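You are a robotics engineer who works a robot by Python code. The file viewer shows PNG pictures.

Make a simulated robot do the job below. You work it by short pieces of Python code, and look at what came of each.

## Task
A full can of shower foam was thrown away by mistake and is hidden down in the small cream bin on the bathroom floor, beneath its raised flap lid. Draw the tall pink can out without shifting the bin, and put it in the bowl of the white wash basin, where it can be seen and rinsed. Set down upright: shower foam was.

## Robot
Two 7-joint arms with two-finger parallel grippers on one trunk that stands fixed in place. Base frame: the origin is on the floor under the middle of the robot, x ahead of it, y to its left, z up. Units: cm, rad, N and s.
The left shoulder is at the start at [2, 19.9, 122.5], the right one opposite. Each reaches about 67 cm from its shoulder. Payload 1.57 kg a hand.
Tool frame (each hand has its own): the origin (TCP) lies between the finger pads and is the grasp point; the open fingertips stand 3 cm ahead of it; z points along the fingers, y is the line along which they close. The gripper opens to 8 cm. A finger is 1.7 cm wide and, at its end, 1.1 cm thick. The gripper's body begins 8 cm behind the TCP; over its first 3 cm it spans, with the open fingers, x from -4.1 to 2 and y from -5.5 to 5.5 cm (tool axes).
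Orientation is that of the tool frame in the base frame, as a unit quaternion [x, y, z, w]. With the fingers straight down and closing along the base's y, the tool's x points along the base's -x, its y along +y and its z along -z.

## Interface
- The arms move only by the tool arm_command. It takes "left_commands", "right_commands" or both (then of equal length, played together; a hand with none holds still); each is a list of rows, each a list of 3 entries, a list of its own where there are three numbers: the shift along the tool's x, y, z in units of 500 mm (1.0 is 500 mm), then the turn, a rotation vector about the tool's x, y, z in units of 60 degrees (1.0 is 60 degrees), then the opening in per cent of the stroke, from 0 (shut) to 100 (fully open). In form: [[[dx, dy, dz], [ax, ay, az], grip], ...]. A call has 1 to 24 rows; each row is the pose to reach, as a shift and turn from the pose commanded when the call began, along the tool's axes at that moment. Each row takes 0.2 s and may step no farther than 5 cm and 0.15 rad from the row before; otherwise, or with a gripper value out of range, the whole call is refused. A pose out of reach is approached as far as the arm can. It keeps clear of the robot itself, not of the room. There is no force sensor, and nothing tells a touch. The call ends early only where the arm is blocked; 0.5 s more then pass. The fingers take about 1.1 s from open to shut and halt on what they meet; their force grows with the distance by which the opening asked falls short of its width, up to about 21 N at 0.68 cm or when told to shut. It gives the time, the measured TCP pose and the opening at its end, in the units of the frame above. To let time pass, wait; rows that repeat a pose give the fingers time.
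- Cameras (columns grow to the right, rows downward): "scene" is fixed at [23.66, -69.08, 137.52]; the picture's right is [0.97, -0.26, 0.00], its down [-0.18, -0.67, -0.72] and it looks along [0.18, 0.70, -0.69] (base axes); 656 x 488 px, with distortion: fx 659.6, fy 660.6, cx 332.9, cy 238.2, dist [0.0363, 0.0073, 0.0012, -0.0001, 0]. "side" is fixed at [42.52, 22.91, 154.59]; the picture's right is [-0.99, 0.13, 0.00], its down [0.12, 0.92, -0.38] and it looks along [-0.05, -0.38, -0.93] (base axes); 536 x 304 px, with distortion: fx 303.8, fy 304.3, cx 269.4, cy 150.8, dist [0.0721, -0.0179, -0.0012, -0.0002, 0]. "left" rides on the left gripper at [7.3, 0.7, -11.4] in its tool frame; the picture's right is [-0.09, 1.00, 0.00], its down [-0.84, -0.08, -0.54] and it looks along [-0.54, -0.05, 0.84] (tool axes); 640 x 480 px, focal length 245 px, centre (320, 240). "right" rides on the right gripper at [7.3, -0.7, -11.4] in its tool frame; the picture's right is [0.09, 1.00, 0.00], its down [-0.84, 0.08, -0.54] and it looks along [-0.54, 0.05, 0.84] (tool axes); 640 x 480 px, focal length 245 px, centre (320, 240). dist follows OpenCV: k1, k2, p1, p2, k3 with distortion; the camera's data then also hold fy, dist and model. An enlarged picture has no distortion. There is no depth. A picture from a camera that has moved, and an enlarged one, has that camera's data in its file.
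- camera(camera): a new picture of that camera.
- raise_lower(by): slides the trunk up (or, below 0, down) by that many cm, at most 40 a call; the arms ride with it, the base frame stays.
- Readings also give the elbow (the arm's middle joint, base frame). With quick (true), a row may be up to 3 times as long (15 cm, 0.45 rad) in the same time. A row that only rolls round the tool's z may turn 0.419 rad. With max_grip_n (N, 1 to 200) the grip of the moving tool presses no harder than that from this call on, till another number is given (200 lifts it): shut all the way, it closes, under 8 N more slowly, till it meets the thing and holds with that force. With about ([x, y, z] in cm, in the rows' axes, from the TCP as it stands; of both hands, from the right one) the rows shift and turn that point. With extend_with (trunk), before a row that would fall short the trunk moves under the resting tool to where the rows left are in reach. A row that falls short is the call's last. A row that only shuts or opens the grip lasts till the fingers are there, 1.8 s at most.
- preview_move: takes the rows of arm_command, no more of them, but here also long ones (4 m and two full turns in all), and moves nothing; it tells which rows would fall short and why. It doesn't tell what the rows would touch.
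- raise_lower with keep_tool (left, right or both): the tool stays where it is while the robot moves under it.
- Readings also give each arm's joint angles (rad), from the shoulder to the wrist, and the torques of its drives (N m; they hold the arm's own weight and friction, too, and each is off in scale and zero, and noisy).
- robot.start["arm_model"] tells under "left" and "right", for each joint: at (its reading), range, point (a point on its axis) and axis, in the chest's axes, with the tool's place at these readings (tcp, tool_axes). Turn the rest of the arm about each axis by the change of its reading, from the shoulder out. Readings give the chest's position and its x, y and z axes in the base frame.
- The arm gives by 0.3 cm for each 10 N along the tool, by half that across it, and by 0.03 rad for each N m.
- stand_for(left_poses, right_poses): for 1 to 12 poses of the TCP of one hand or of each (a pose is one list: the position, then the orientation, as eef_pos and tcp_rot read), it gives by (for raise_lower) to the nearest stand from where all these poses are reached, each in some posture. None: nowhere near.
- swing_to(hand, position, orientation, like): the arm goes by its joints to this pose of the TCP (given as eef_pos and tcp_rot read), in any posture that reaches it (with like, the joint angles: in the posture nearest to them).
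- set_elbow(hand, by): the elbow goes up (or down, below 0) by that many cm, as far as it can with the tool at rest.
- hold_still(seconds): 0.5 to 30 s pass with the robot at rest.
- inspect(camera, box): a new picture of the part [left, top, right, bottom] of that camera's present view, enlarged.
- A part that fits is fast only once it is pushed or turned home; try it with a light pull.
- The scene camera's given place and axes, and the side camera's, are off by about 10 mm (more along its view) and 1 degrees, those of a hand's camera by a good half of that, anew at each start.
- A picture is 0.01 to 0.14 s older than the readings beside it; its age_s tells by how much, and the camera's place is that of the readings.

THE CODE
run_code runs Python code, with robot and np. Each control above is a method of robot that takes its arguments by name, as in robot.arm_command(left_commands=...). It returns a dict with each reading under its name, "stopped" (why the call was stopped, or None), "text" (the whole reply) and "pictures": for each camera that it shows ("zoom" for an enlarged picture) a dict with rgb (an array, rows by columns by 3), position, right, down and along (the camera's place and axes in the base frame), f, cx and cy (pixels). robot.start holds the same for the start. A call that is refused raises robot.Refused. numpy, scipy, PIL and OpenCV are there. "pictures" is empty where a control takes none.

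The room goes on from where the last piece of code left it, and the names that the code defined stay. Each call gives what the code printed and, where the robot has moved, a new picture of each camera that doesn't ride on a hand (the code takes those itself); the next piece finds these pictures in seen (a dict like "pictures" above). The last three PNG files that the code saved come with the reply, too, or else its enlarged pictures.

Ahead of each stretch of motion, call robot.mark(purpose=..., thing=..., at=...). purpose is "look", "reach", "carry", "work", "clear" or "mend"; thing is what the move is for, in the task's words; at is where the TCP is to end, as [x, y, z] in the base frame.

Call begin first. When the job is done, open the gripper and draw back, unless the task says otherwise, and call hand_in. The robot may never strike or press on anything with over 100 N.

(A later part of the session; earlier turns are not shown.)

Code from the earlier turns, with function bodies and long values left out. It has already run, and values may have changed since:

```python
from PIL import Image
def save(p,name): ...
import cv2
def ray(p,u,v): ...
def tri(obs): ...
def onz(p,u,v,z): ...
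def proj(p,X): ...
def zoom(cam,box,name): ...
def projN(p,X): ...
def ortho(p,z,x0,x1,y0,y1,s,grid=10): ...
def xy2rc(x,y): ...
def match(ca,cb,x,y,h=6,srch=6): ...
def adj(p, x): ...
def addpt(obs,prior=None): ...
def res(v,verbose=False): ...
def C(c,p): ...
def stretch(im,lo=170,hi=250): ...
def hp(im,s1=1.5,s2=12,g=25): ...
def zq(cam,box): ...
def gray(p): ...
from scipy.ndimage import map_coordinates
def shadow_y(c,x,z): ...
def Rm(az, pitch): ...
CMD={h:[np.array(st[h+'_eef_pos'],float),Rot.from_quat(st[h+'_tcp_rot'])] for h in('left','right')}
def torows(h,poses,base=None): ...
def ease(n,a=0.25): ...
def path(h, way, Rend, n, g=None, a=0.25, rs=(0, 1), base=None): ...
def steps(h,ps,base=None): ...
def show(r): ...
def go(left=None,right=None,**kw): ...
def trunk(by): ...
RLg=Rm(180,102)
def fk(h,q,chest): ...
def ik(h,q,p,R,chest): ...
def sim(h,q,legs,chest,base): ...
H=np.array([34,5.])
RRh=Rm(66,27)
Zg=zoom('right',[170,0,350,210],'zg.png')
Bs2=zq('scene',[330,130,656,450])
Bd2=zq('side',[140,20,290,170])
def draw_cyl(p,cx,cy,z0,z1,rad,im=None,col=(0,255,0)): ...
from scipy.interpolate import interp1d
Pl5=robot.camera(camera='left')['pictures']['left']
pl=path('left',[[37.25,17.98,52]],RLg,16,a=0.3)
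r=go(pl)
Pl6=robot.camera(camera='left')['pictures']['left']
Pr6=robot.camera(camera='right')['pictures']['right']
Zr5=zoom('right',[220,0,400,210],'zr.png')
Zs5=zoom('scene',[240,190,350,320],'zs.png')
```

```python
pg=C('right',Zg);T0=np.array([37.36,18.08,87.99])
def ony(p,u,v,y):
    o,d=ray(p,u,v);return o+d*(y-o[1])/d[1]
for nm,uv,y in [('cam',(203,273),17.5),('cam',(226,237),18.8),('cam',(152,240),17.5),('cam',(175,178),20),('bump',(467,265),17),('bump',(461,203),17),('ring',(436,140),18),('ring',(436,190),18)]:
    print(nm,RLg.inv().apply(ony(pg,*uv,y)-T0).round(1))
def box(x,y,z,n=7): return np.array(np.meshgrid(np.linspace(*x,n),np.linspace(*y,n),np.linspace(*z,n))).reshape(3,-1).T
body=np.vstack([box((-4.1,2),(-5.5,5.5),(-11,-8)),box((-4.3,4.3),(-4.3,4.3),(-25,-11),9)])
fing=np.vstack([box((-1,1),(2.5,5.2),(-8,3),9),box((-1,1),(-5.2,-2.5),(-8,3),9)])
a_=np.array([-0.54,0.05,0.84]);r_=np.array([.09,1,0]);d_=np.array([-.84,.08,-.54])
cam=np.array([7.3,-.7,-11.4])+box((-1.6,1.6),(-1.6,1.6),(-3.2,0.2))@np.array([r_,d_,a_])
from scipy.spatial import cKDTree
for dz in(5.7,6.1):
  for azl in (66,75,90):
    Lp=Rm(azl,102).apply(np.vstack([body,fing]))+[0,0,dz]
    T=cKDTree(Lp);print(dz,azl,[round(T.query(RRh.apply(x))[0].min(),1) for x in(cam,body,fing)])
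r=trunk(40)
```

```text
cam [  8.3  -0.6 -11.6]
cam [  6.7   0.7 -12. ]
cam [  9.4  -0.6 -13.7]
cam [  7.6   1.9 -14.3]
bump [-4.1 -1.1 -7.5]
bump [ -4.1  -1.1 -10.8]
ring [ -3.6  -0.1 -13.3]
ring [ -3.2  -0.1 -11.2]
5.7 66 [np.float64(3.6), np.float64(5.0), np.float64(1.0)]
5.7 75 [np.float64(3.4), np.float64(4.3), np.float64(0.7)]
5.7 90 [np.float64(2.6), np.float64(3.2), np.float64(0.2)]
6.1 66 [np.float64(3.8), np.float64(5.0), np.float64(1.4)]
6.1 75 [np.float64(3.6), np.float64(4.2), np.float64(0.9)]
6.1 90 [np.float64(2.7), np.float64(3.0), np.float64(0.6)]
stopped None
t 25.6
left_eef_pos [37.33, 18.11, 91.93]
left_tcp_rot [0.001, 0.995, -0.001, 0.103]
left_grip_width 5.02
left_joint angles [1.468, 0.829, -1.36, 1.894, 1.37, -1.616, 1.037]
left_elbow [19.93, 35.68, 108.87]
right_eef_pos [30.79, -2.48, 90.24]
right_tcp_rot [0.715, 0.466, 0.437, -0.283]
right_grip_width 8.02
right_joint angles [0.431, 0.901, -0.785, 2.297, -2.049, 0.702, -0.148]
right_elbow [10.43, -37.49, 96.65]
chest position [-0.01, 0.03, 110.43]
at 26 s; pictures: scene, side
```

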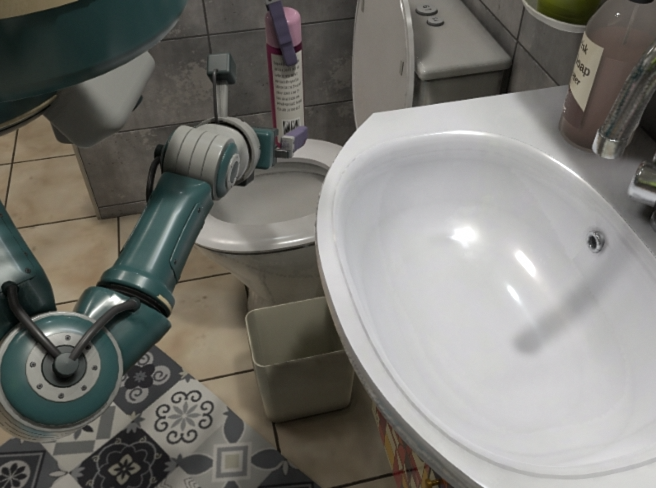

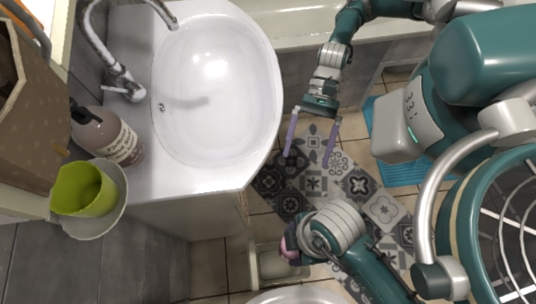

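```python
RLh=Rm(66,102)
pl=path('left',[[34,5,94.4]],RLh,18,a=0.2);print(steps('left',pl))
t=robot.preview_move(left_commands=torows('left',pl))['text'];print(t)
if 'every row' in t:
    r=go(pl)
    Pr7=robot.camera(camera='right')['pictures']['right']
    Image.fromarray(draw_cyl(C('right',Pr7),34,5,[76,93.6],97.2,2.55)).save('right.png')
    Pl7=robot.camera(camera='left')['pictures']['left'];save(Pl7,'left.png')
```

```text
(np.float64(0.94), 0.138)
every row is in reach
left err [ 0.07 -0.05 -0.02] [0.07 0.11 0.18]
stopped None
t 29.5
left_eef_pos [34.07, 4.95, 94.38]
left_tcp_rot [0.833, 0.543, -0.088, 0.056]
left_grip_width 5.01
left_joint angles [1.518, 0.428, -1.307, 1.595, 1.682, -1.672, -0.806]
left_elbow [24.91, 27.63, 109.73]
right_eef_pos [30.79, -2.41, 90.29]
right_tcp_rot [0.714, 0.467, 0.438, -0.284]
right_grip_width 8.02
right_joint angles [0.438, 0.901, -0.78, 2.304, -2.047, 0.71, -0.14]
right_elbow [10.53, -37.49, 96.26]
chest position [0.03, -0.0, 110.4]
at 30 s; pictures: scene, side, right.png, left.png
```

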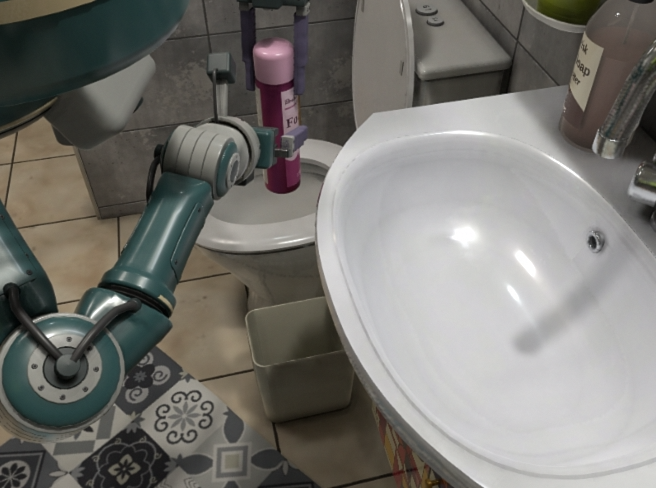

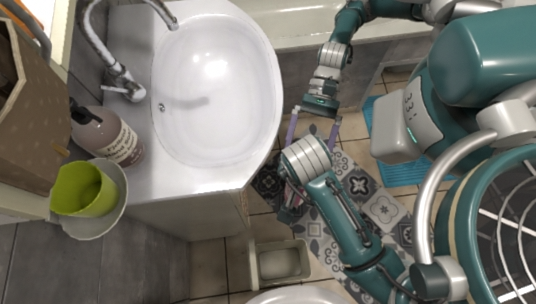

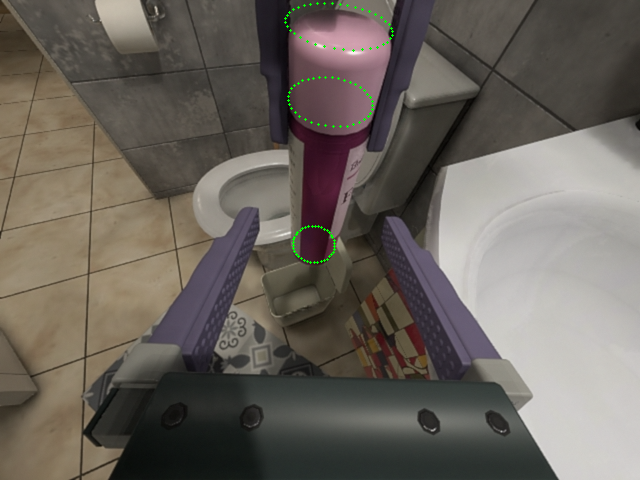

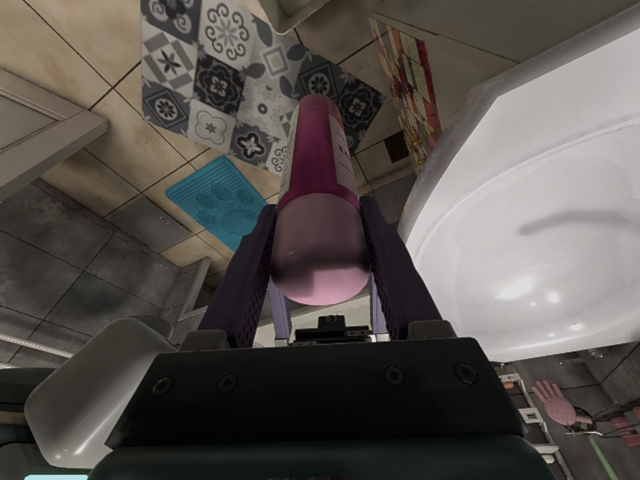

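```python
Zr8=zoom('right',[200,0,440,280],'zr.png');Zs8=zoom('scene',[200,20,360,210],'zs.png')
Image.fromarray(np.hstack([draw_cyl(C('right',Zr8),34.1,4.8,[76,93.6],97.,2.55),draw_cyl(C('scene',Zs8),34.1,4.8,[76,93.6],97.,2.55)[:480]])).save('o.png')
```

```text
at 30 s; pictures: zr.png, zs.png, o.png
```

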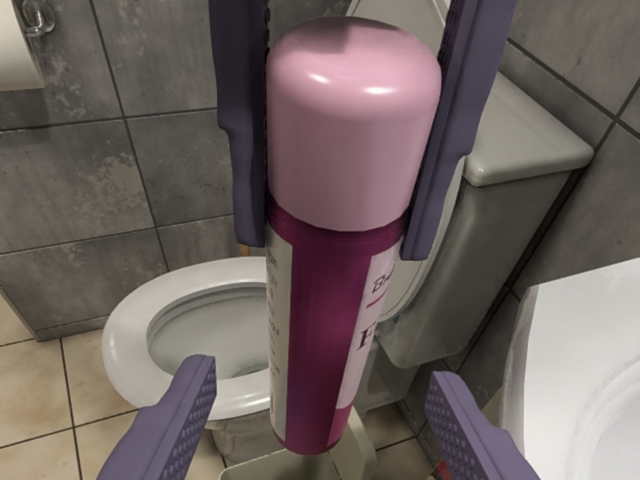

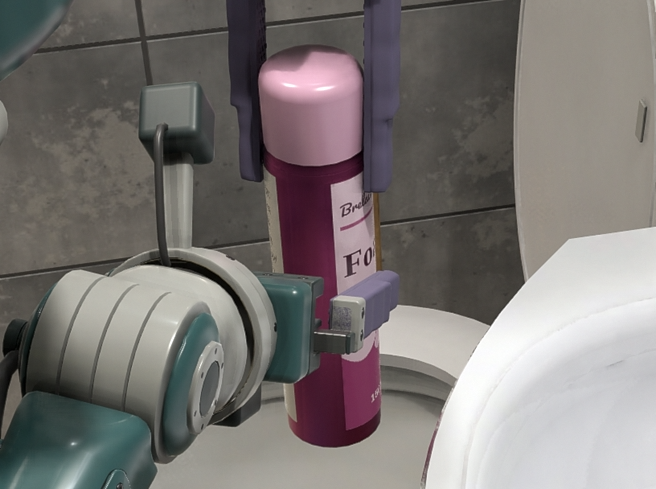

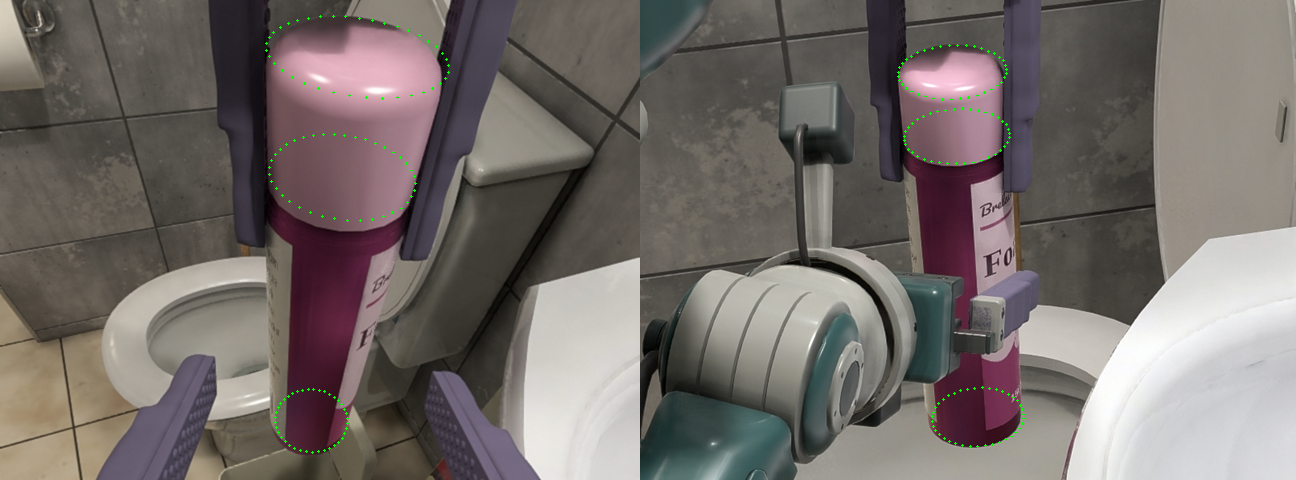

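```python
tg=np.array([34.0,4.85,88.35])
robot.mark(purpose='reach',thing='shower foam can',at=list(map(float,tg)))
pr=path('right',[tg],RRh,8,a=0.4);print(steps('right',pr))
r=go(right=pr)
Pr9=robot.camera(camera='right')['pictures']['right'];save(Pr9,'right.png');Zs9=zoom('scene',[200,20,360,210],'zs.png')
Pl9=robot.camera(camera='left')['pictures']['left'];save(Pl9,'left.png')
```

```text
(np.float64(1.69), 0.0)
right err [ 0.04 -0.14 -0.17] [-0.19 -0.17  0.12]
stopped None
t 31.6
left_eef_pos [34.07, 4.98, 94.33]
left_tcp_rot [0.833, 0.543, -0.088, 0.057]
left_grip_width 5.01
left_joint angles [1.517, 0.429, -1.307, 1.597, 1.681, -1.67, -0.805]
left_elbow [24.91, 27.63, 109.73]
right_eef_pos [34.04, 4.71, 88.18]
right_tcp_rot [0.714, 0.466, 0.438, -0.283]
right_grip_width 8.02
right_joint angles [0.539, 0.536, -0.899, 2.051, -2.253, 0.805, -0.106]
right_elbow [14.37, -30.55, 92.58]
chest position [0.03, -0.0, 110.4]
at 32 s; pictures: scene, side, right.png, zs.png, left.png
```

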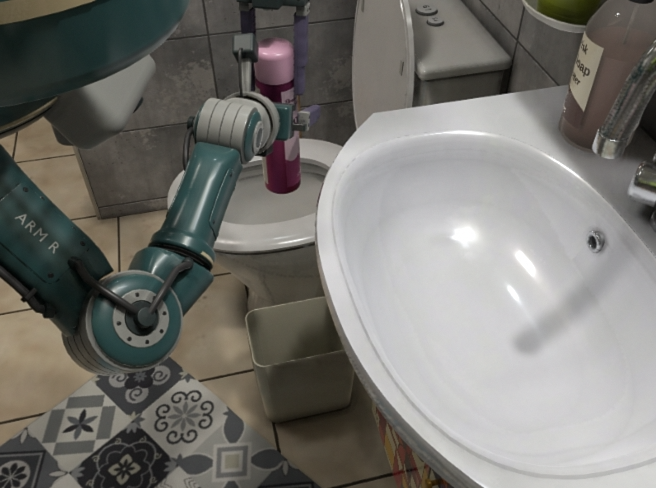

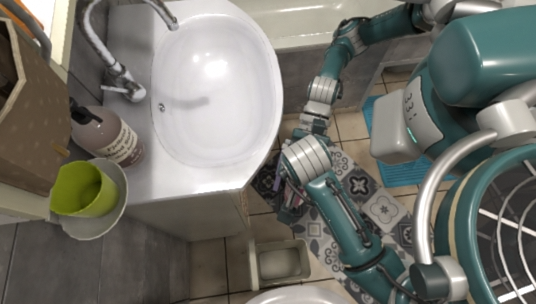

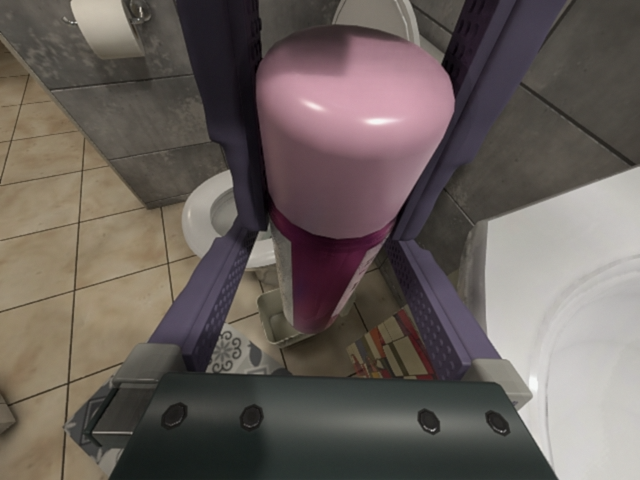

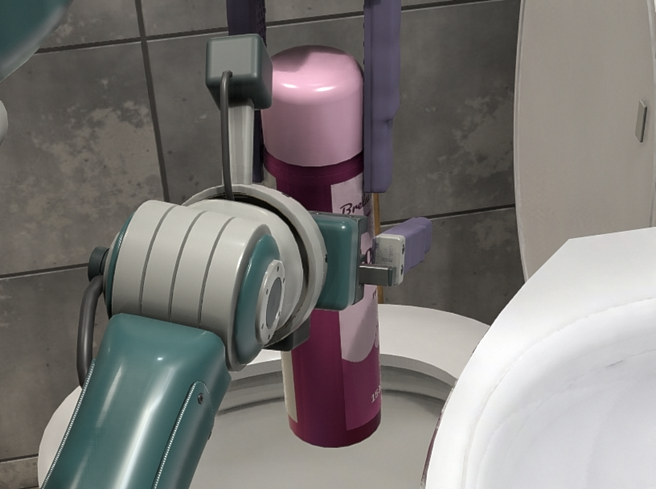

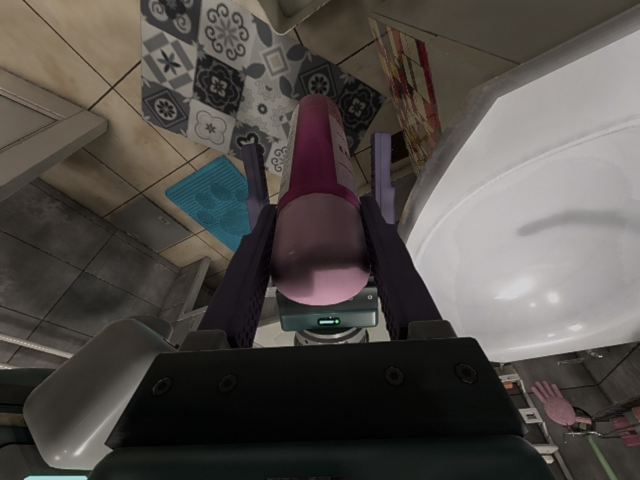

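```python
r=go(right=[(CMD['right'][0],RRh,0)])
Pr10=robot.camera(camera='right')['pictures']['right'];save(Pr10,'right.png');Pl10=robot.camera(camera='left')['pictures']['left'];save(Pl10,'left.png')
```

```text
right err [-0.15 -0.08  0.07] [-0.19 -0.17  0.12]
stopped None
t 33.0
left_eef_pos [34.06, 4.97, 94.33]
left_tcp_rot [0.833, 0.543, -0.088, 0.056]
left_grip_width 5.01
left_joint angles [1.517, 0.429, -1.307, 1.595, 1.682, -1.67, -0.805]
left_elbow [24.91, 27.63, 109.73]
right_eef_pos [33.85, 4.77, 88.42]
right_tcp_rot [0.714, 0.466, 0.438, -0.283]
right_grip_width 5.04
right_joint angles [0.538, 0.538, -0.897, 2.056, -2.255, 0.805, -0.105]
right_elbow [14.39, -30.43, 92.79]
chest position [0.02, -0.0, 110.4]
at 33 s; pictures: scene, side, right.png, left.png
```

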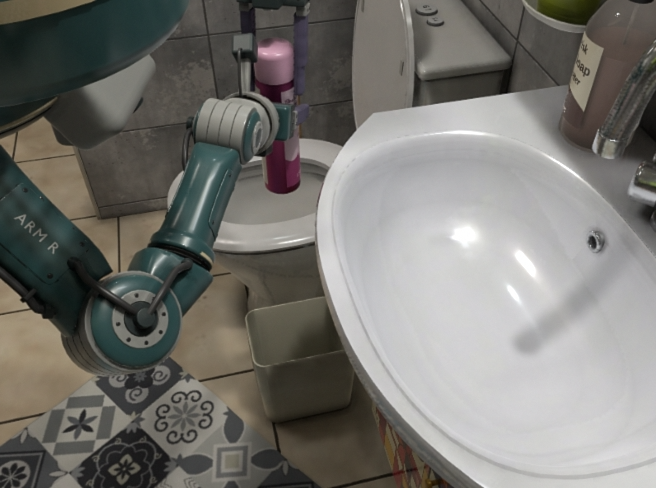

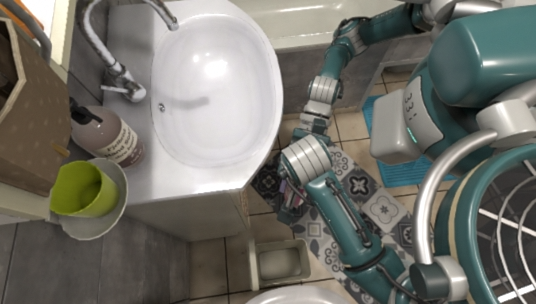

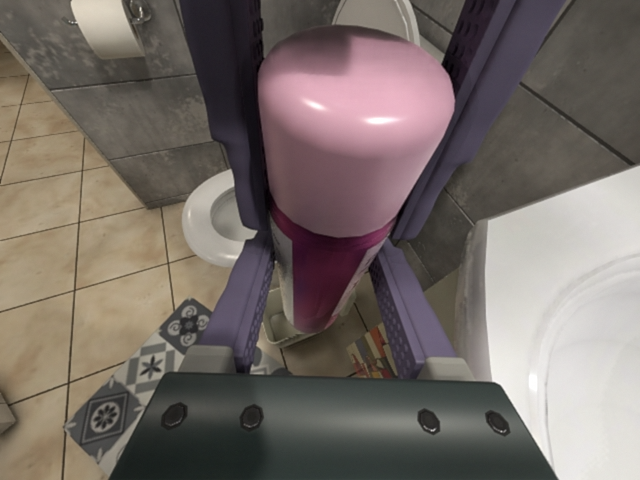

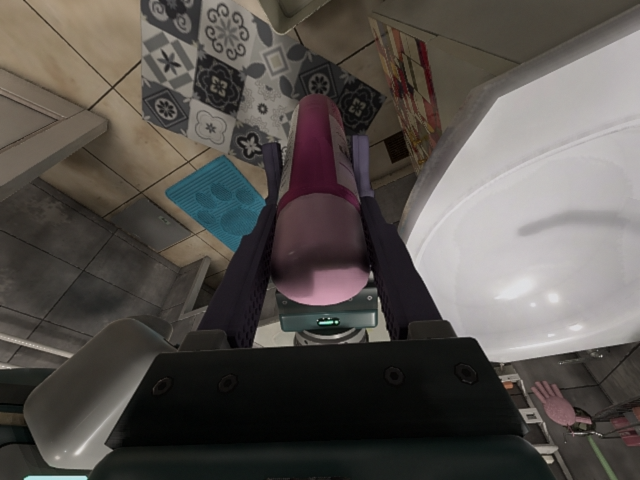

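```python
Bl2=zq('left',[400,100,640,380])
robot.mark(purpose='clear',thing='shower foam can',at=[35,18,94])
r=go([(CMD['left'][0],RLh,100)])
print(r['left_grip_width'],r['right_grip_width'])
if r['left_grip_width']>7 and 4.7<r['right_grip_width']<5.3:
    pl=path('left',[[37.2,12.3,94.6],[35,18,94]],RLh,9,a=0.35);print(steps('left',pl))
    r=go(pl)
Pr11=robot.camera(camera='right')['pictures']['right'];save(Pr11,'right.png');Zs11=zoom('scene',[200,20,360,210],'zs.png')
```

```text
left err [ 0.05 -0.04 -0.07] [0.07 0.11 0.18]
stopped None
t 34.0
left_eef_pos [34.05, 4.96, 94.33]
left_tcp_rot [0.833, 0.543, -0.088, 0.056]
left_grip_width 8.0
left_joint angles [1.517, 0.429, -1.307, 1.597, 1.682, -1.67, -0.805]
left_elbow [24.91, 27.63, 109.73]
right_eef_pos [33.83, 4.78, 88.38]
right_tcp_rot [0.715, 0.466, 0.438, -0.283]
right_grip_width 5.04
right_joint angles [0.536, 0.538, -0.897, 2.054, -2.255, 0.805, -0.105]
right_elbow [14.38, -30.55, 92.66]
chest position [0.02, -0.0, 110.4]
8.0 5.04
(np.float64(2.29), 0.0)
left err [ 0.01 -0.04 -0.05] [0.07 0.11 0.18]
stopped None
t 36.3
left_eef_pos [35.01, 17.96, 93.95]
left_tcp_rot [0.833, 0.543, -0.088, 0.056]
left_grip_width 8.0
left_joint angles [1.463, 0.82, -1.257, 1.648, 1.709, -1.726, -1.14]
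left_elbow [20.06, 35.94, 109.52]
right_eef_pos [33.84, 4.78, 88.39]
right_tcp_rot [0.715, 0.466, 0.438, -0.283]
right_grip_width 5.04
right_joint angles [0.531, 0.538, -0.902, 2.046, -2.257, 0.794, -0.115]
right_elbow [14.13, -30.23, 92.64]
chest position [-0.03, 0.06, 110.59]
at 36 s; pictures: scene, side, right.png, zs.png
```

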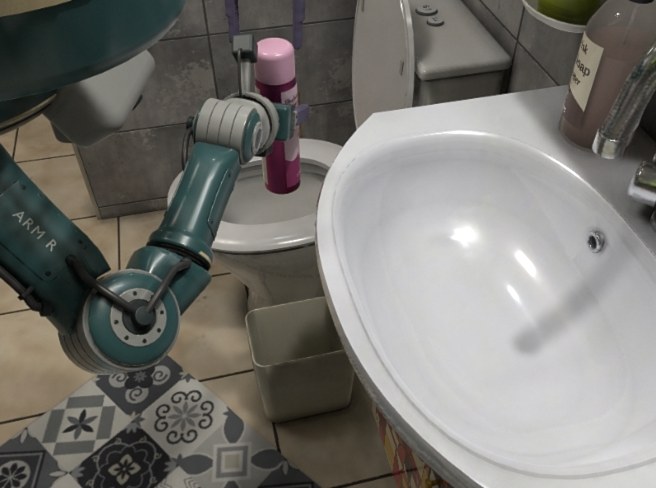

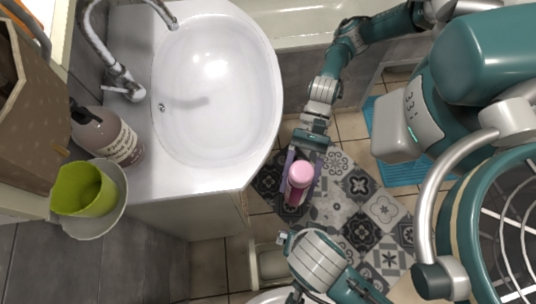

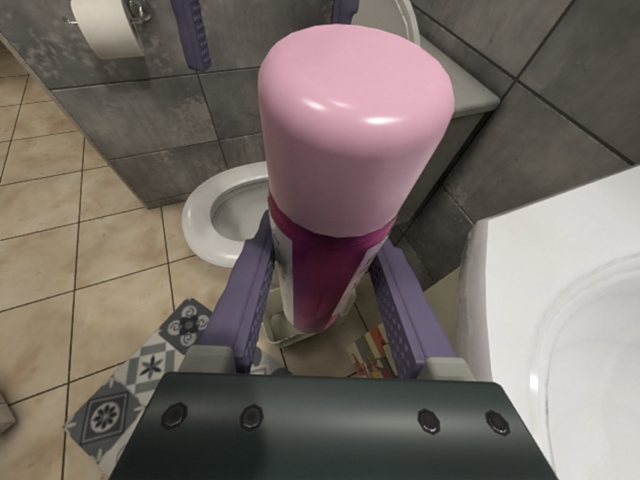

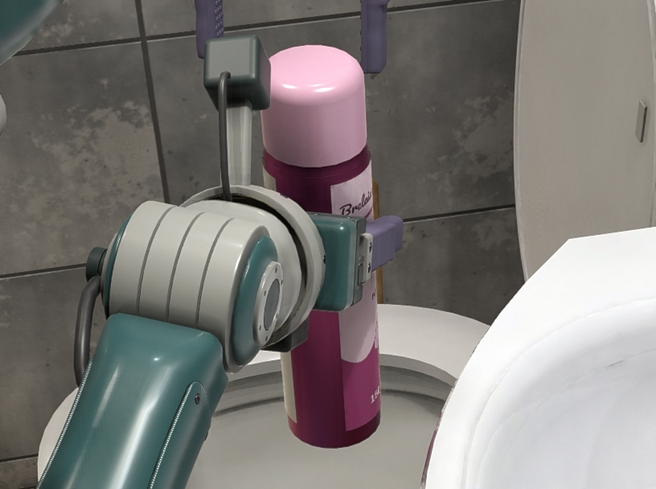

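```python
RRp=Rm(20,27)
rimo=np.array([[46.6,3.6],[43,0],[40,-4.5],[37,-10],[35,-16],[33.7,-22],[33.3,-27],[34,-34],[36,-41],[40,-48]])
a=np.linspace(0,2*np.pi,200);rimi=np.c_[51.7+16.3*np.sign(np.cos(a))*abs(np.cos(a))**.85,-26.3+23.8*np.sign(np.sin(a))*abs(np.sin(a))**.85]
RIM=np.vstack([interp1d(np.arange(10),rimo,axis=0)(np.linspace(0,9,100)),rimi]);RIM=np.c_[RIM,np.full(len(RIM),86.5)]
SP=np.array([[56.8,-29.7,z] for z in np.arange(101.5,108,.5)]+[[58,-29.5,110],[60,-29,113]])
canpts=np.array([[2.55*np.cos(t),2.55*np.sin(t),z] for t in np.linspace(0,6.28,24) for z in np.linspace(-12.4,9,23)])
def clear(ps):
    for p,R_,g in ps:
        hand=R_.apply(np.vstack([body,fing,cam]))+p;c=canpts+p
        print(p.round(1),'can-rim',cKDTree(RIM).query(c)[0].min().round(1),'hand-rim',cKDTree(RIM).query(hand)[0].min().round(1),'spout',(cKDTree(SP).query(np.vstack([c,hand]))[0].min()-1.3).round(1))
pr=path('right',[[33,5,106],[38,-6,106],[46,-19,106],[50,-24,92]],RRp,22,a=0.25,rs=(0.1,0.95));print(steps('right',pr));clear(pr)
print(robot.preview_move(right_commands=torows('right',pr))['text'])
```

```text
(np.float64(2.91), 0.057)
[34.   4.9 88.6] can-rim 7.7 hand-rim 4.1 spout 29.3
[33.9  4.8 89.4] can-rim 7.7 hand-rim 4.6 spout 29.3
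[33.9  4.8 90.7] can-rim 7.7 hand-rim 5.5 spout 29.3
[33.9  4.6 92.6] can-rim 7.6 hand-rim 6.8 spout 29.3
[34.   4.2 94.9] can-rim 7.3 hand-rim 8.0 spout 29.8
[34.3  3.2 97.6] can-rim 6.5 hand-rim 9.7 spout 29.6
[ 34.9   1.7 100. ] can-rim 5.2 hand-rim 11.5 spout 28.7
[ 35.8  -0.3 101.9] can-rim 4.4 hand-rim 13.1 spout 27.4
[ 37.   -2.7 103.1] can-rim 4.4 hand-rim 14.4 spout 25.6
[ 38.3  -5.2 103.8] can-rim 4.9 hand-rim 15.1 spout 23.4
[ 39.7  -7.7 104. ] can-rim 5.1 hand-rim 15.3 spout 21.2
[ 41.1 -10.3 103.8] can-rim 4.9 hand-rim 15.1 spout 18.5
[ 42.5 -12.7 103.3] can-rim 4.9 hand-rim 14.5 spout 15.7
[ 44.  -15.1 102.3] can-rim 5.6 hand-rim 14.0 spout 12.8
[ 45.4 -17.3 101.1] can-rim 6.8 hand-rim 13.6 spout 10.1
[ 46.7 -19.3  99.4] can-rim 8.2 hand-rim 12.9 spout 7.8
[ 47.8 -21.1  97.5] can-rim 9.6 hand-rim 11.1 spout 6.6
[ 48.7 -22.3  95.7] can-rim 10.6 hand-rim 9.5 spout 6.6
[ 49.3 -23.1  94.1] can-rim 11.3 hand-rim 8.3 spout 6.1
[ 49.7 -23.6  93. ] can-rim 11.7 hand-rim 7.5 spout 5.5
[ 49.9 -23.9  92.2] can-rim 12.0 hand-rim 7.0 spout 5.2
[ 50. -24.  92.] can-rim 12.0 hand-rim 6.8 spout 5.1
every row is in reach
at 36 s; pictures: scene, side
```

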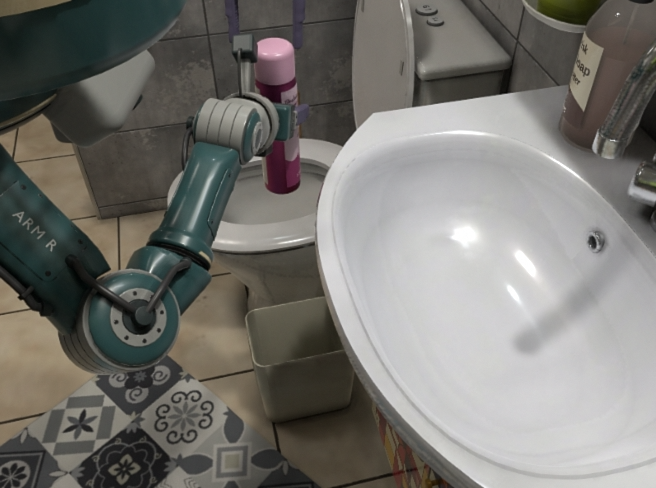

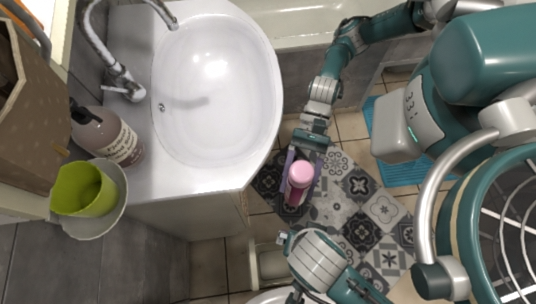

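```python
pr=path('right',[[33,5,105],[38,-6,104.5],[46,-19,104],[50,-24,92]],RRp,21,a=0.25,rs=(0.1,0.95));print(steps('right',pr));clear(pr[5:14])
B0={'scene':zq('scene',[400,230,620,400]),'side':zq('side',[170,60,270,140])}
robot.mark(purpose='carry',thing='shower foam can',at=[52.5,-26,86.1])
r=go(right=pr)
B1={'scene':zq('scene',[400,230,620,400]),'side':zq('side',[170,60,270,140])}
save(B1['scene'],'zs.png');save(B1['side'],'zd.png');Pr12=robot.camera(camera='right')['pictures']['right'];save(Pr12,'right.png')
```

```text
(np.float64(2.93), 0.06)
[34.5  2.7 97.8] can-rim 6.1 hand-rim 9.8 spout 29.3
[ 35.3   0.9 100. ] can-rim 4.5 hand-rim 11.4 spout 28.1
[ 36.3  -1.4 101.5] can-rim 3.4 hand-rim 12.7 spout 26.6
[ 37.6  -3.9 102.3] can-rim 3.4 hand-rim 13.6 spout 24.6
[ 39.   -6.4 102.7] can-rim 3.8 hand-rim 14.0 spout 22.3
[ 40.4  -9.  102.6] can-rim 3.7 hand-rim 13.9 spout 19.8
[ 41.8 -11.5 102.2] can-rim 3.5 hand-rim 13.5 spout 17.0
[ 43.3 -14.  101.5] can-rim 4.3 hand-rim 12.9 spout 14.2
[ 44.7 -16.3 100.5] can-rim 5.8 hand-rim 12.6 spout 11.4
right err [ 0.06 -0.07 -0.22] [-0.02 -0.29 -0.06]
stopped None
t 40.9
left_eef_pos [34.99, 17.97, 93.97]
left_tcp_rot [0.833, 0.543, -0.088, 0.056]
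left_grip_width 8.0
left_joint angles [1.463, 0.82, -1.258, 1.648, 1.709, -1.726, -1.14]
left_elbow [20.06, 35.94, 109.52]
right_eef_pos [50.06, -24.07, 91.78]
right_tcp_rot [0.839, 0.148, 0.517, -0.09]
right_grip_width 5.04
right_joint angles [0.464, 0.836, -0.377, 1.754, -2.264, 0.749, 0.077]
right_elbow [11.85, -36.95, 96.6]
chest position [-0.03, 0.07, 110.59]
at 41 s; pictures: scene, side, zs.png, zd.png, right.png
```

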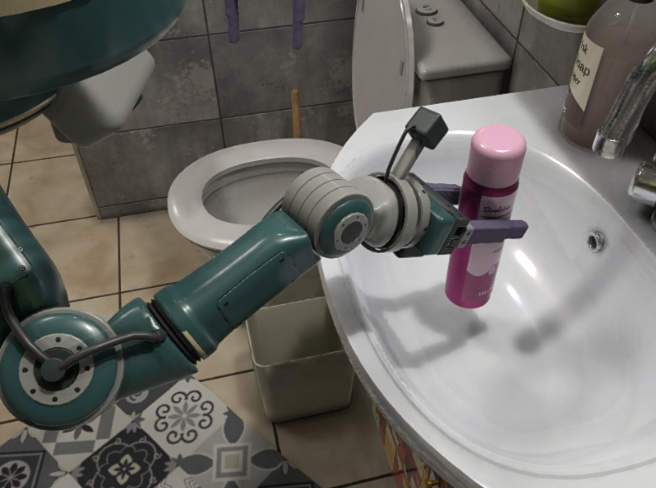

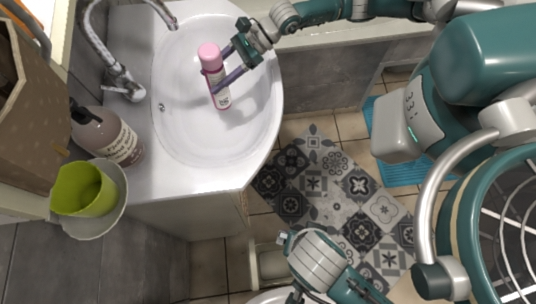

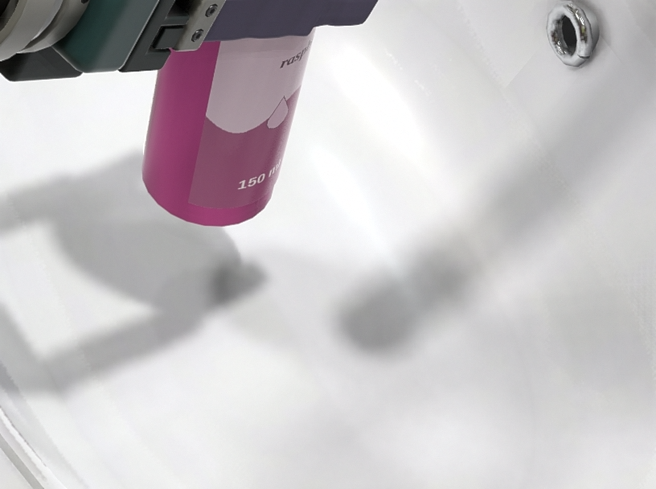

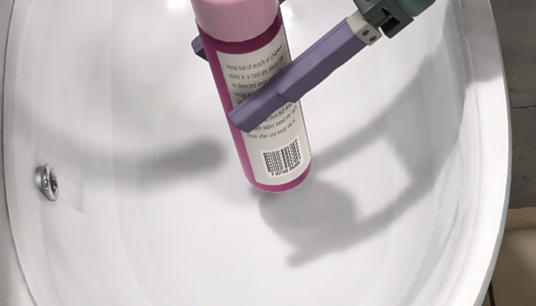

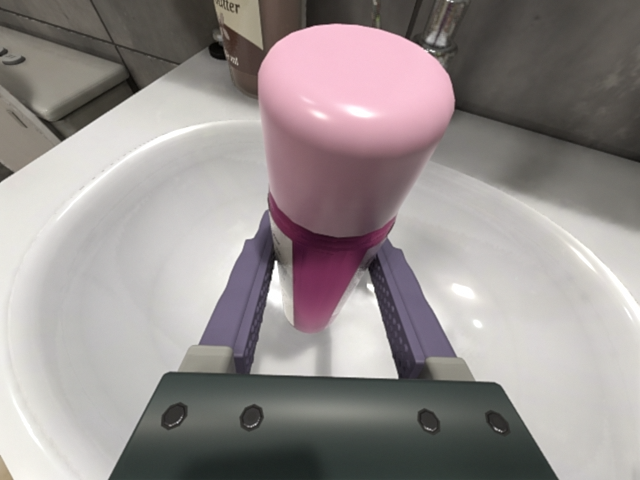

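```python
Bs3=zq('scene',[330,130,656,450]);Bd3=zq('side',[140,20,290,170])
def ratio(a,b,s=1.0):
    A=cv2.GaussianBlur(a['rgb'].astype(np.float32).mean(-1),(0,0),s);Bb=cv2.GaussianBlur(b['rgb'].astype(np.float32).mean(-1),(0,0),s)
    return A/Bb
RS=ratio(B1['scene'],B0['scene']);RD=ratio(B1['side'],B0['side'])
RS2=ratio(Bs3,Bs2);RD2=ratio(Bd3,Bd2)
def asimg(p,R,lo=.65,hi=1.1):
    q=dict(p);q['rgb']=np.dstack([np.clip((R-lo)/(hi-lo)*255,0,255).astype(np.uint8)]*3);return q
qs=asimg(C('scene',Bs3),RS2);qd=asimg(C('side',B1['side']),RD)
ims=[ortho(q,74,36,62,-38,-12,22,2) for q in(qs,qd)]
Image.fromarray(np.hstack(ims)).save('o.png')
```

```text
at 41 s; pictures: o.png
```

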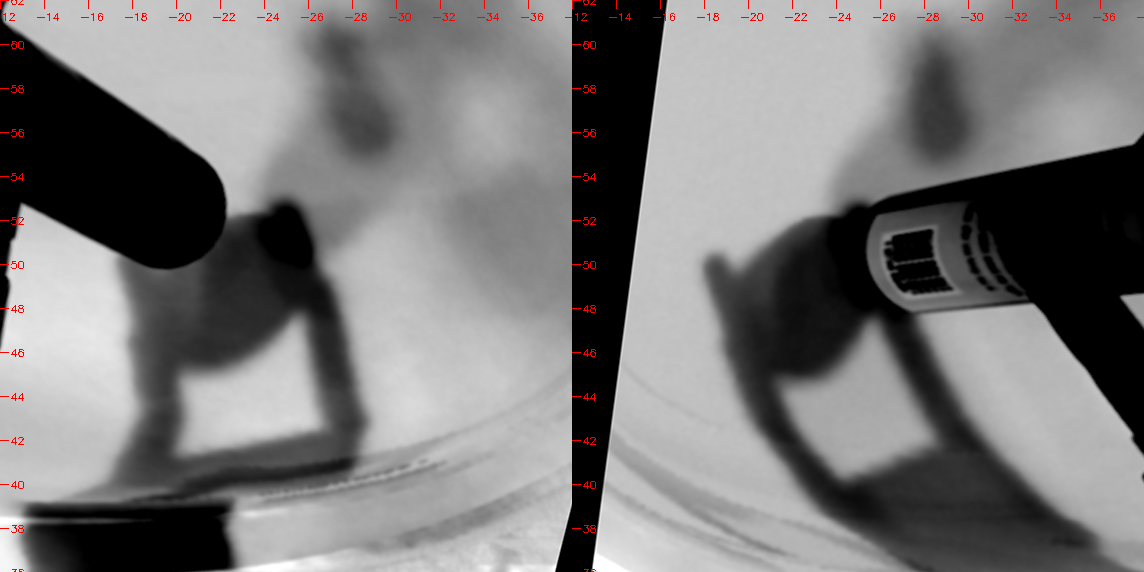

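```python
ps_,pd_=C('scene',Bs3),C('side',B1['side'])
gs=cv2.GaussianBlur(Bs3['rgb'].astype(np.float32).mean(-1),(0,0),1);gd=cv2.GaussianBlur(B1['side']['rgb'].astype(np.float32).mean(-1),(0,0),.8)
def samp(p,I,X):
    u,v=projN(p,X);return map_coordinates(I,[v,u],order=1,mode='nearest')
def patch(x,y,z,sx,sy,hx=.6,hy=1.6):
    dx,dy=np.meshgrid(np.linspace(-hx,hx,9),np.linspace(-hy,hy,31),indexing='ij');return np.stack([x+dx,y+dy,z+sx*dx+sy*dy],-1).reshape(-1,3)
def ncc(X,Is=RS2,Id=RD):
    a=samp(ps_,Is,X);b=samp(pd_,Id,X)
    if min(a.min(),b.min())<.5: return -1
    a=a-a.mean();b=b-b.mean();return a@b/np.sqrt((a@a)*(b@b)+1e-12)
D=[]
for x,y in [(41,-28.3),(42,-28),(43,-27.8),(44,-27.6),(45,-27.3),(46,-27),(47,-26.8),(46,-23.7),(47,-24.6),(41,-21),(42,-20.7),(43,-20.3),(44,-20),(45,-19),(46,-18.5),(47,-18.5),(48,-18.3),(51.8,-23.3),(53.3,-24),(54.2,-24.4),(55.3,-28.6),(56,-28.7),(57,-28.5),(58,-28.2),(59,-27.8),(60,-27.5)]:
    best=max((ncc(patch(x,y,z,sx,0,hy=1.2 if 50<x<55 else 1.6)),z,sx) for z in np.arange(72.5,80,.05) for sx in((-.8,-.6,-.4,-.2) if x<45 else(-.3,-.15,0,.15,.3)))
    print(x,y,np.round(best,3));D.append((x,y,best[1],best[0]))
```

```text
41 -28.3 [ 0.96 76.45 -0.8 ]
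42 -28 [ 0.987 75.65  -0.8  ]
43 -27.8 [ 0.995 75.1   -0.2  ]
44 -27.6 [ 0.994 74.85  -0.2  ]
45 -27.3 [ 0.997 74.6   -0.3  ]
46 -27 [ 0.997 74.35  -0.3  ]
47 -26.8 [ 0.984 74.15  -0.15 ]
46 -23.7 [ 0.997 74.5   -0.3  ]
47 -24.6 [ 0.991 74.2   -0.15 ]
41 -21 [ 0.974 76.7   -0.8  ]
42 -20.7 [ 0.974 75.9   -0.8  ]
43 -20.3 [ 0.985 75.3   -0.4  ]
44 -20 [ 0.993 75.1   -0.2  ]
45 -19 [ 0.998 74.95  -0.15 ]
46 -18.5 [ 0.999 74.8   -0.15 ]
47 -18.5 [ 0.999 74.65  -0.15 ]
48 -18.3 [ 0.998 74.5    0.   ]
51.8 -23.3 [ 0.934 73.85  -0.15 ]
53.3 -24 [ 0.992 74.    -0.15 ]
54.2 -24.4 [ 0.996 74.     0.   ]
55.3 -28.6 [ 0.989 74.05   0.   ]
56 -28.7 [ 0.984 74.15   0.15 ]
57 -28.5 [ 0.952 74.3    0.15 ]
58 -28.2 [ 0.977 74.45   0.15 ]
59 -27.8 [ 0.893 74.75   0.3  ]
60 -27.5 [ 0.989 74.95   0.15 ]
at 41 s; pictures: none, as the robot has not moved
```

```python
Zs13=zoom('scene',[400,110,580,320],'zs.png');Zd13=zoom('side',[180,35,260,120],'zd.png');Zl13=zoom('left',[400,100,640,380],'zl.png')
def mask_pink(p):
    im=p['rgb'].astype(int);return ((im[...,0]-im[...,1])>22)&(im[...,0]>im[...,2]+3)
cx_,cy_,zb=50.15,-24.2,79.4
Image.fromarray(np.hstack([draw_cyl(C('scene',Zs13),cx_,cy_,[zb,zb+17.4],zb+21,2.52)[:480,150:520],cv2.resize(draw_cyl(C('side',Zd13),cx_,cy_,[zb,zb+17.4],zb+21,2.52)[:,150:390],(376,480)),draw_cyl(C('left',Zl13),cx_,cy_,[zb,zb+17.4],zb+21,2.52)])).save('o.png')
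```

```text
at 41 s; pictures: zd.png, zl.png, o.png
```

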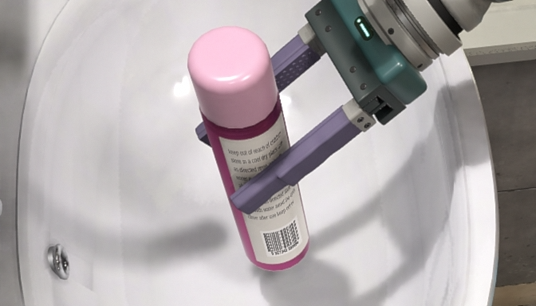

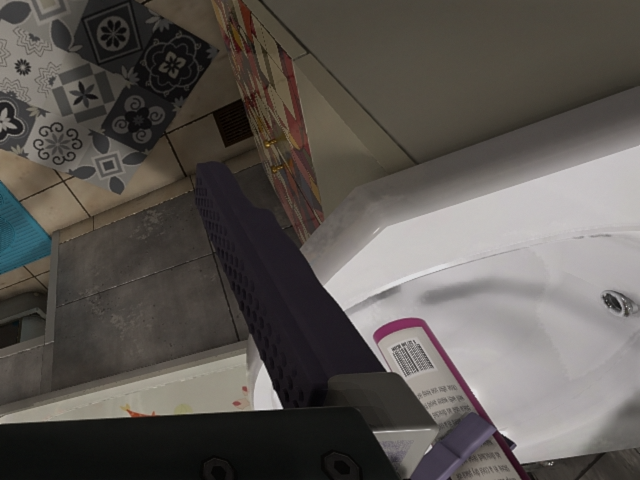

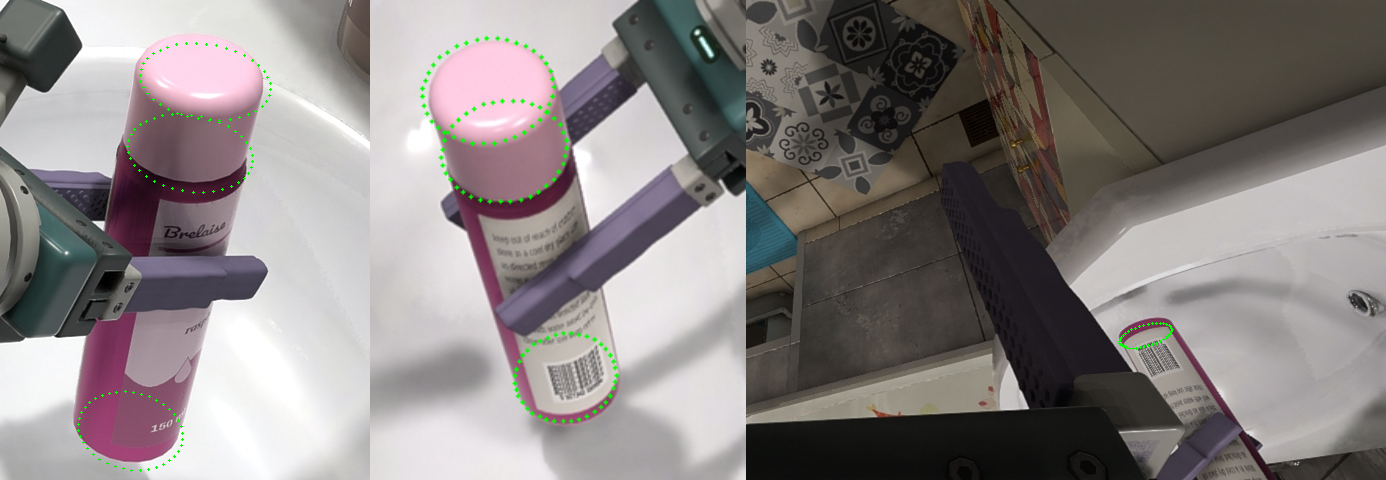

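```python
print(r['right_joint torques'])
tg=np.array([51.8,-26.35,86.35])
pr=path('right',[[51.8,-26.35,89.5],tg],RRp,10,a=0.5);print(steps('right',pr));clear(pr[-3:])
r=go(right=pr);print(r['right_joint torques'])
Zs14=zoom('scene',[430,270,570,390],'zs.png');Zd14=zoom('side',[185,70,245,125],'zd.png');Pr14=robot.camera(camera='right')['pictures']['right'];save(Pr14,'right.png')
```

```text
[6.46, 2.58, 4.5, 2.35, -0.11, -0.96, 0.04]
(np.float64(1.19), 0.0)
[ 51.8 -26.3  86.9] can-rim 13.7 hand-rim 3.3 spout 5.3
[ 51.8 -26.3  86.5] can-rim 13.7 hand-rim 2.9 spout 5.6
[ 51.8 -26.4  86.4] can-rim 13.7 hand-rim 2.8 spout 5.8
right err [0.07 0.   0.  ] [ 0.   -0.18  0.1 ]
stopped None
t 43.1
left_eef_pos [35.0, 17.97, 93.97]
left_tcp_rot [0.833, 0.543, -0.088, 0.056]
left_grip_width 8.0
left_joint angles [1.463, 0.82, -1.257, 1.648, 1.709, -1.726, -1.14]
left_elbow [20.06, 35.94, 109.52]
right_eef_pos [51.87, -26.35, 86.35]
right_tcp_rot [0.839, 0.149, 0.516, -0.091]
right_grip_width 5.04
right_joint angles [0.478, 0.785, -0.454, 1.464, -2.072, 0.55, -0.22]
right_elbow [12.35, -36.05, 95.74]
chest position [-0.03, 0.07, 110.59]
[6.61, 3.45, 4.62, 2.88, 0.16, -1.06, 0.05]
at 43 s; pictures: scene, side, zs.png, zd.png, right.png
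```

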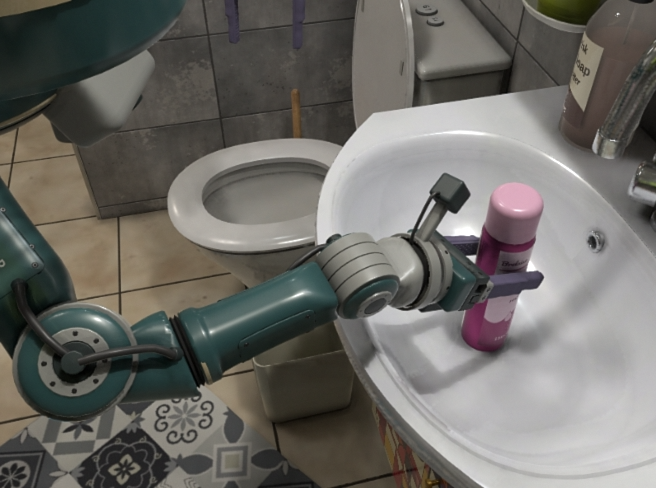

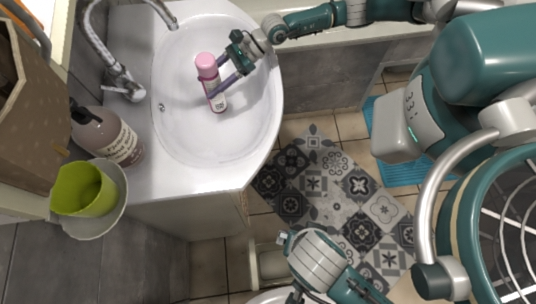

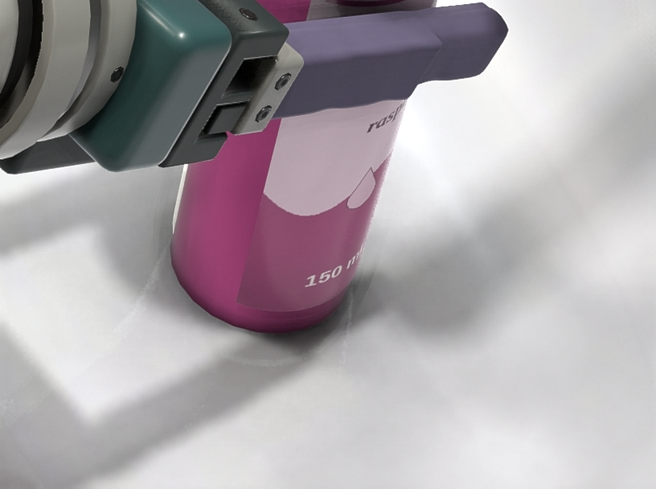

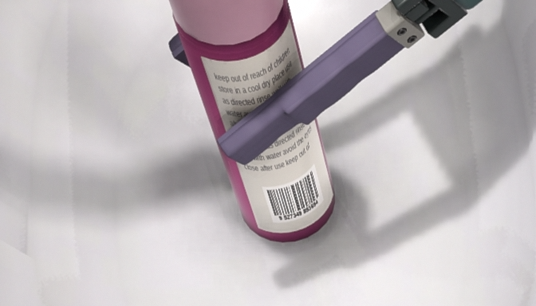

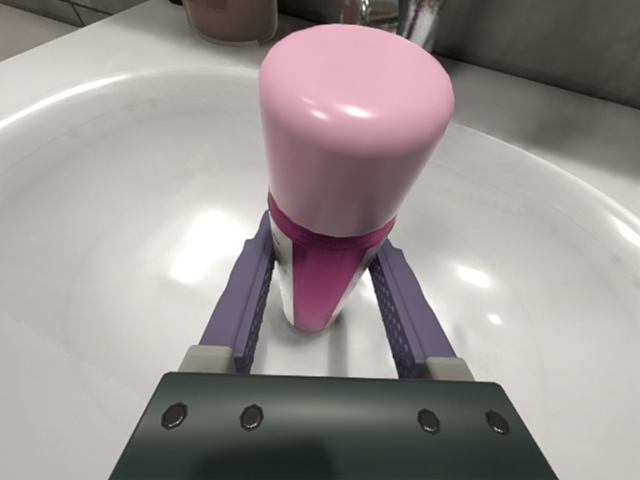

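```python
x,Rc,pp,ax=fk('right',r['right_joint angles'],np.array(r['chest position']));print('Nm per N up',(np.cross(ax,x-pp)[:,2]/100).round(3))
pr=path('right',[CMD['right'][0]-[0,0,.3]],RRp,2,a=0.5)
r=go(right=pr);print(r['right_joint torques'])
Zs15=zoom('scene',[430,270,570,390],'zs.png');Pr15=robot.camera(camera='right')['pictures']['right'];save(Pr15,'right.png')
```

```text
Nm per N up [ 0.498  0.057  0.331  0.261  0.021 -0.183 -0.   ]
right err [ 0.01 -0.03  0.29] [-0.04 -0.19 -0.05]
stopped None
t 43.7
left_eef_pos [35.02, 17.95, 93.98]
left_tcp_rot [0.833, 0.543, -0.088, 0.056]
left_grip_width 8.0
left_joint angles [1.463, 0.82, -1.258, 1.648, 1.709, -1.726, -1.14]
left_elbow [20.06, 35.94, 109.52]
right_eef_pos [51.81, -26.38, 86.34]
right_tcp_rot [0.839, 0.148, 0.516, -0.09]
right_grip_width 5.04
right_joint angles [0.476, 0.784, -0.454, 1.463, -2.072, 0.546, -0.22]
right_elbow [12.27, -36.36, 96.03]
chest position [-0.01, 0.06, 110.6]
[5.93, 2.81, 3.28, 1.14, -0.1, -0.35, 0.06]
at 44 s; pictures: scene, side, zs.png, right.png
```

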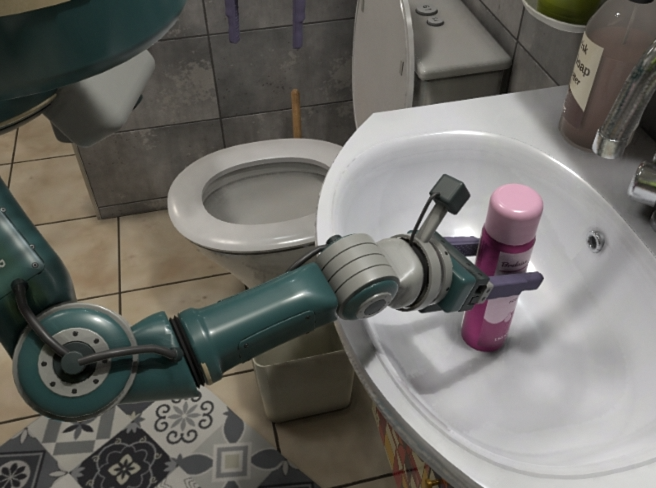

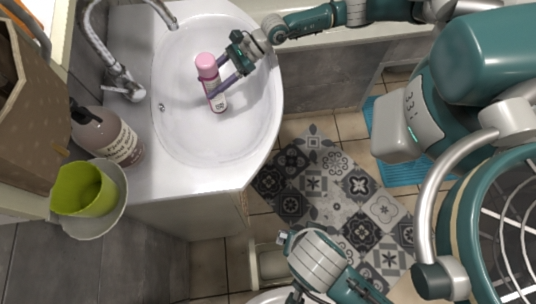

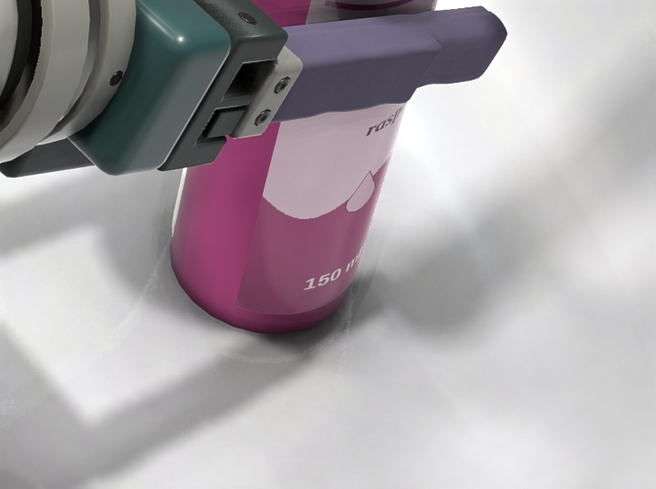

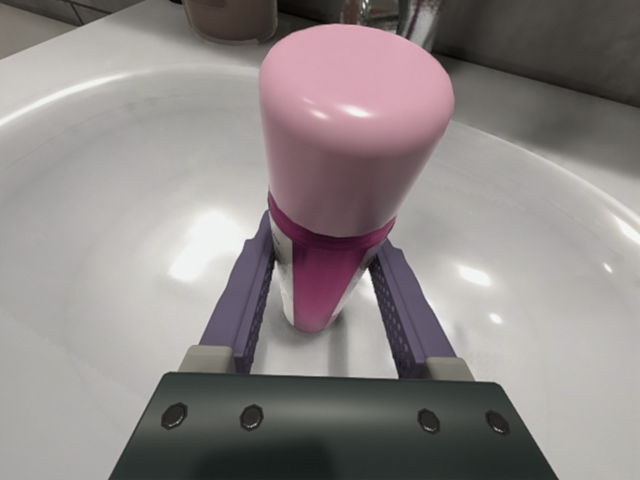

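```python
robot.mark(purpose='clear',thing='shower foam can',at=[38.5,-30,97])
r=go(right=[(CMD['right'][0],RRp,85)]);print(r['right_joint torques'])
Zs16=zoom('scene',[420,160,600,380],'zs.png');Pr16=robot.camera(camera='right')['pictures']['right'];save(Pr16,'right.png')
```

```text
right err [0.15 0.04 0.06] [-0.04 -0.19 -0.05]
stopped None
t 44.5
left_eef_pos [35.01, 17.96, 93.97]
left_tcp_rot [0.833, 0.543, -0.088, 0.056]
left_grip_width 8.0
left_joint angles [1.463, 0.82, -1.257, 1.648, 1.709, -1.726, -1.14]
left_elbow [20.06, 35.94, 109.52]
right_eef_pos [51.95, -26.31, 86.11]
right_tcp_rot [0.839, 0.148, 0.516, -0.09]
right_grip_width 6.84
right_joint angles [0.476, 0.782, -0.457, 1.456, -2.068, 0.541, -0.227]
right_elbow [12.22, -35.8, 95.84]
chest position [-0.02, 0.06, 110.58]
[6.25, 2.92, 3.92, 2.44, 0.15, -0.79, -0.02]
at 45 s; pictures: scene, side, zs.png, right.png
```

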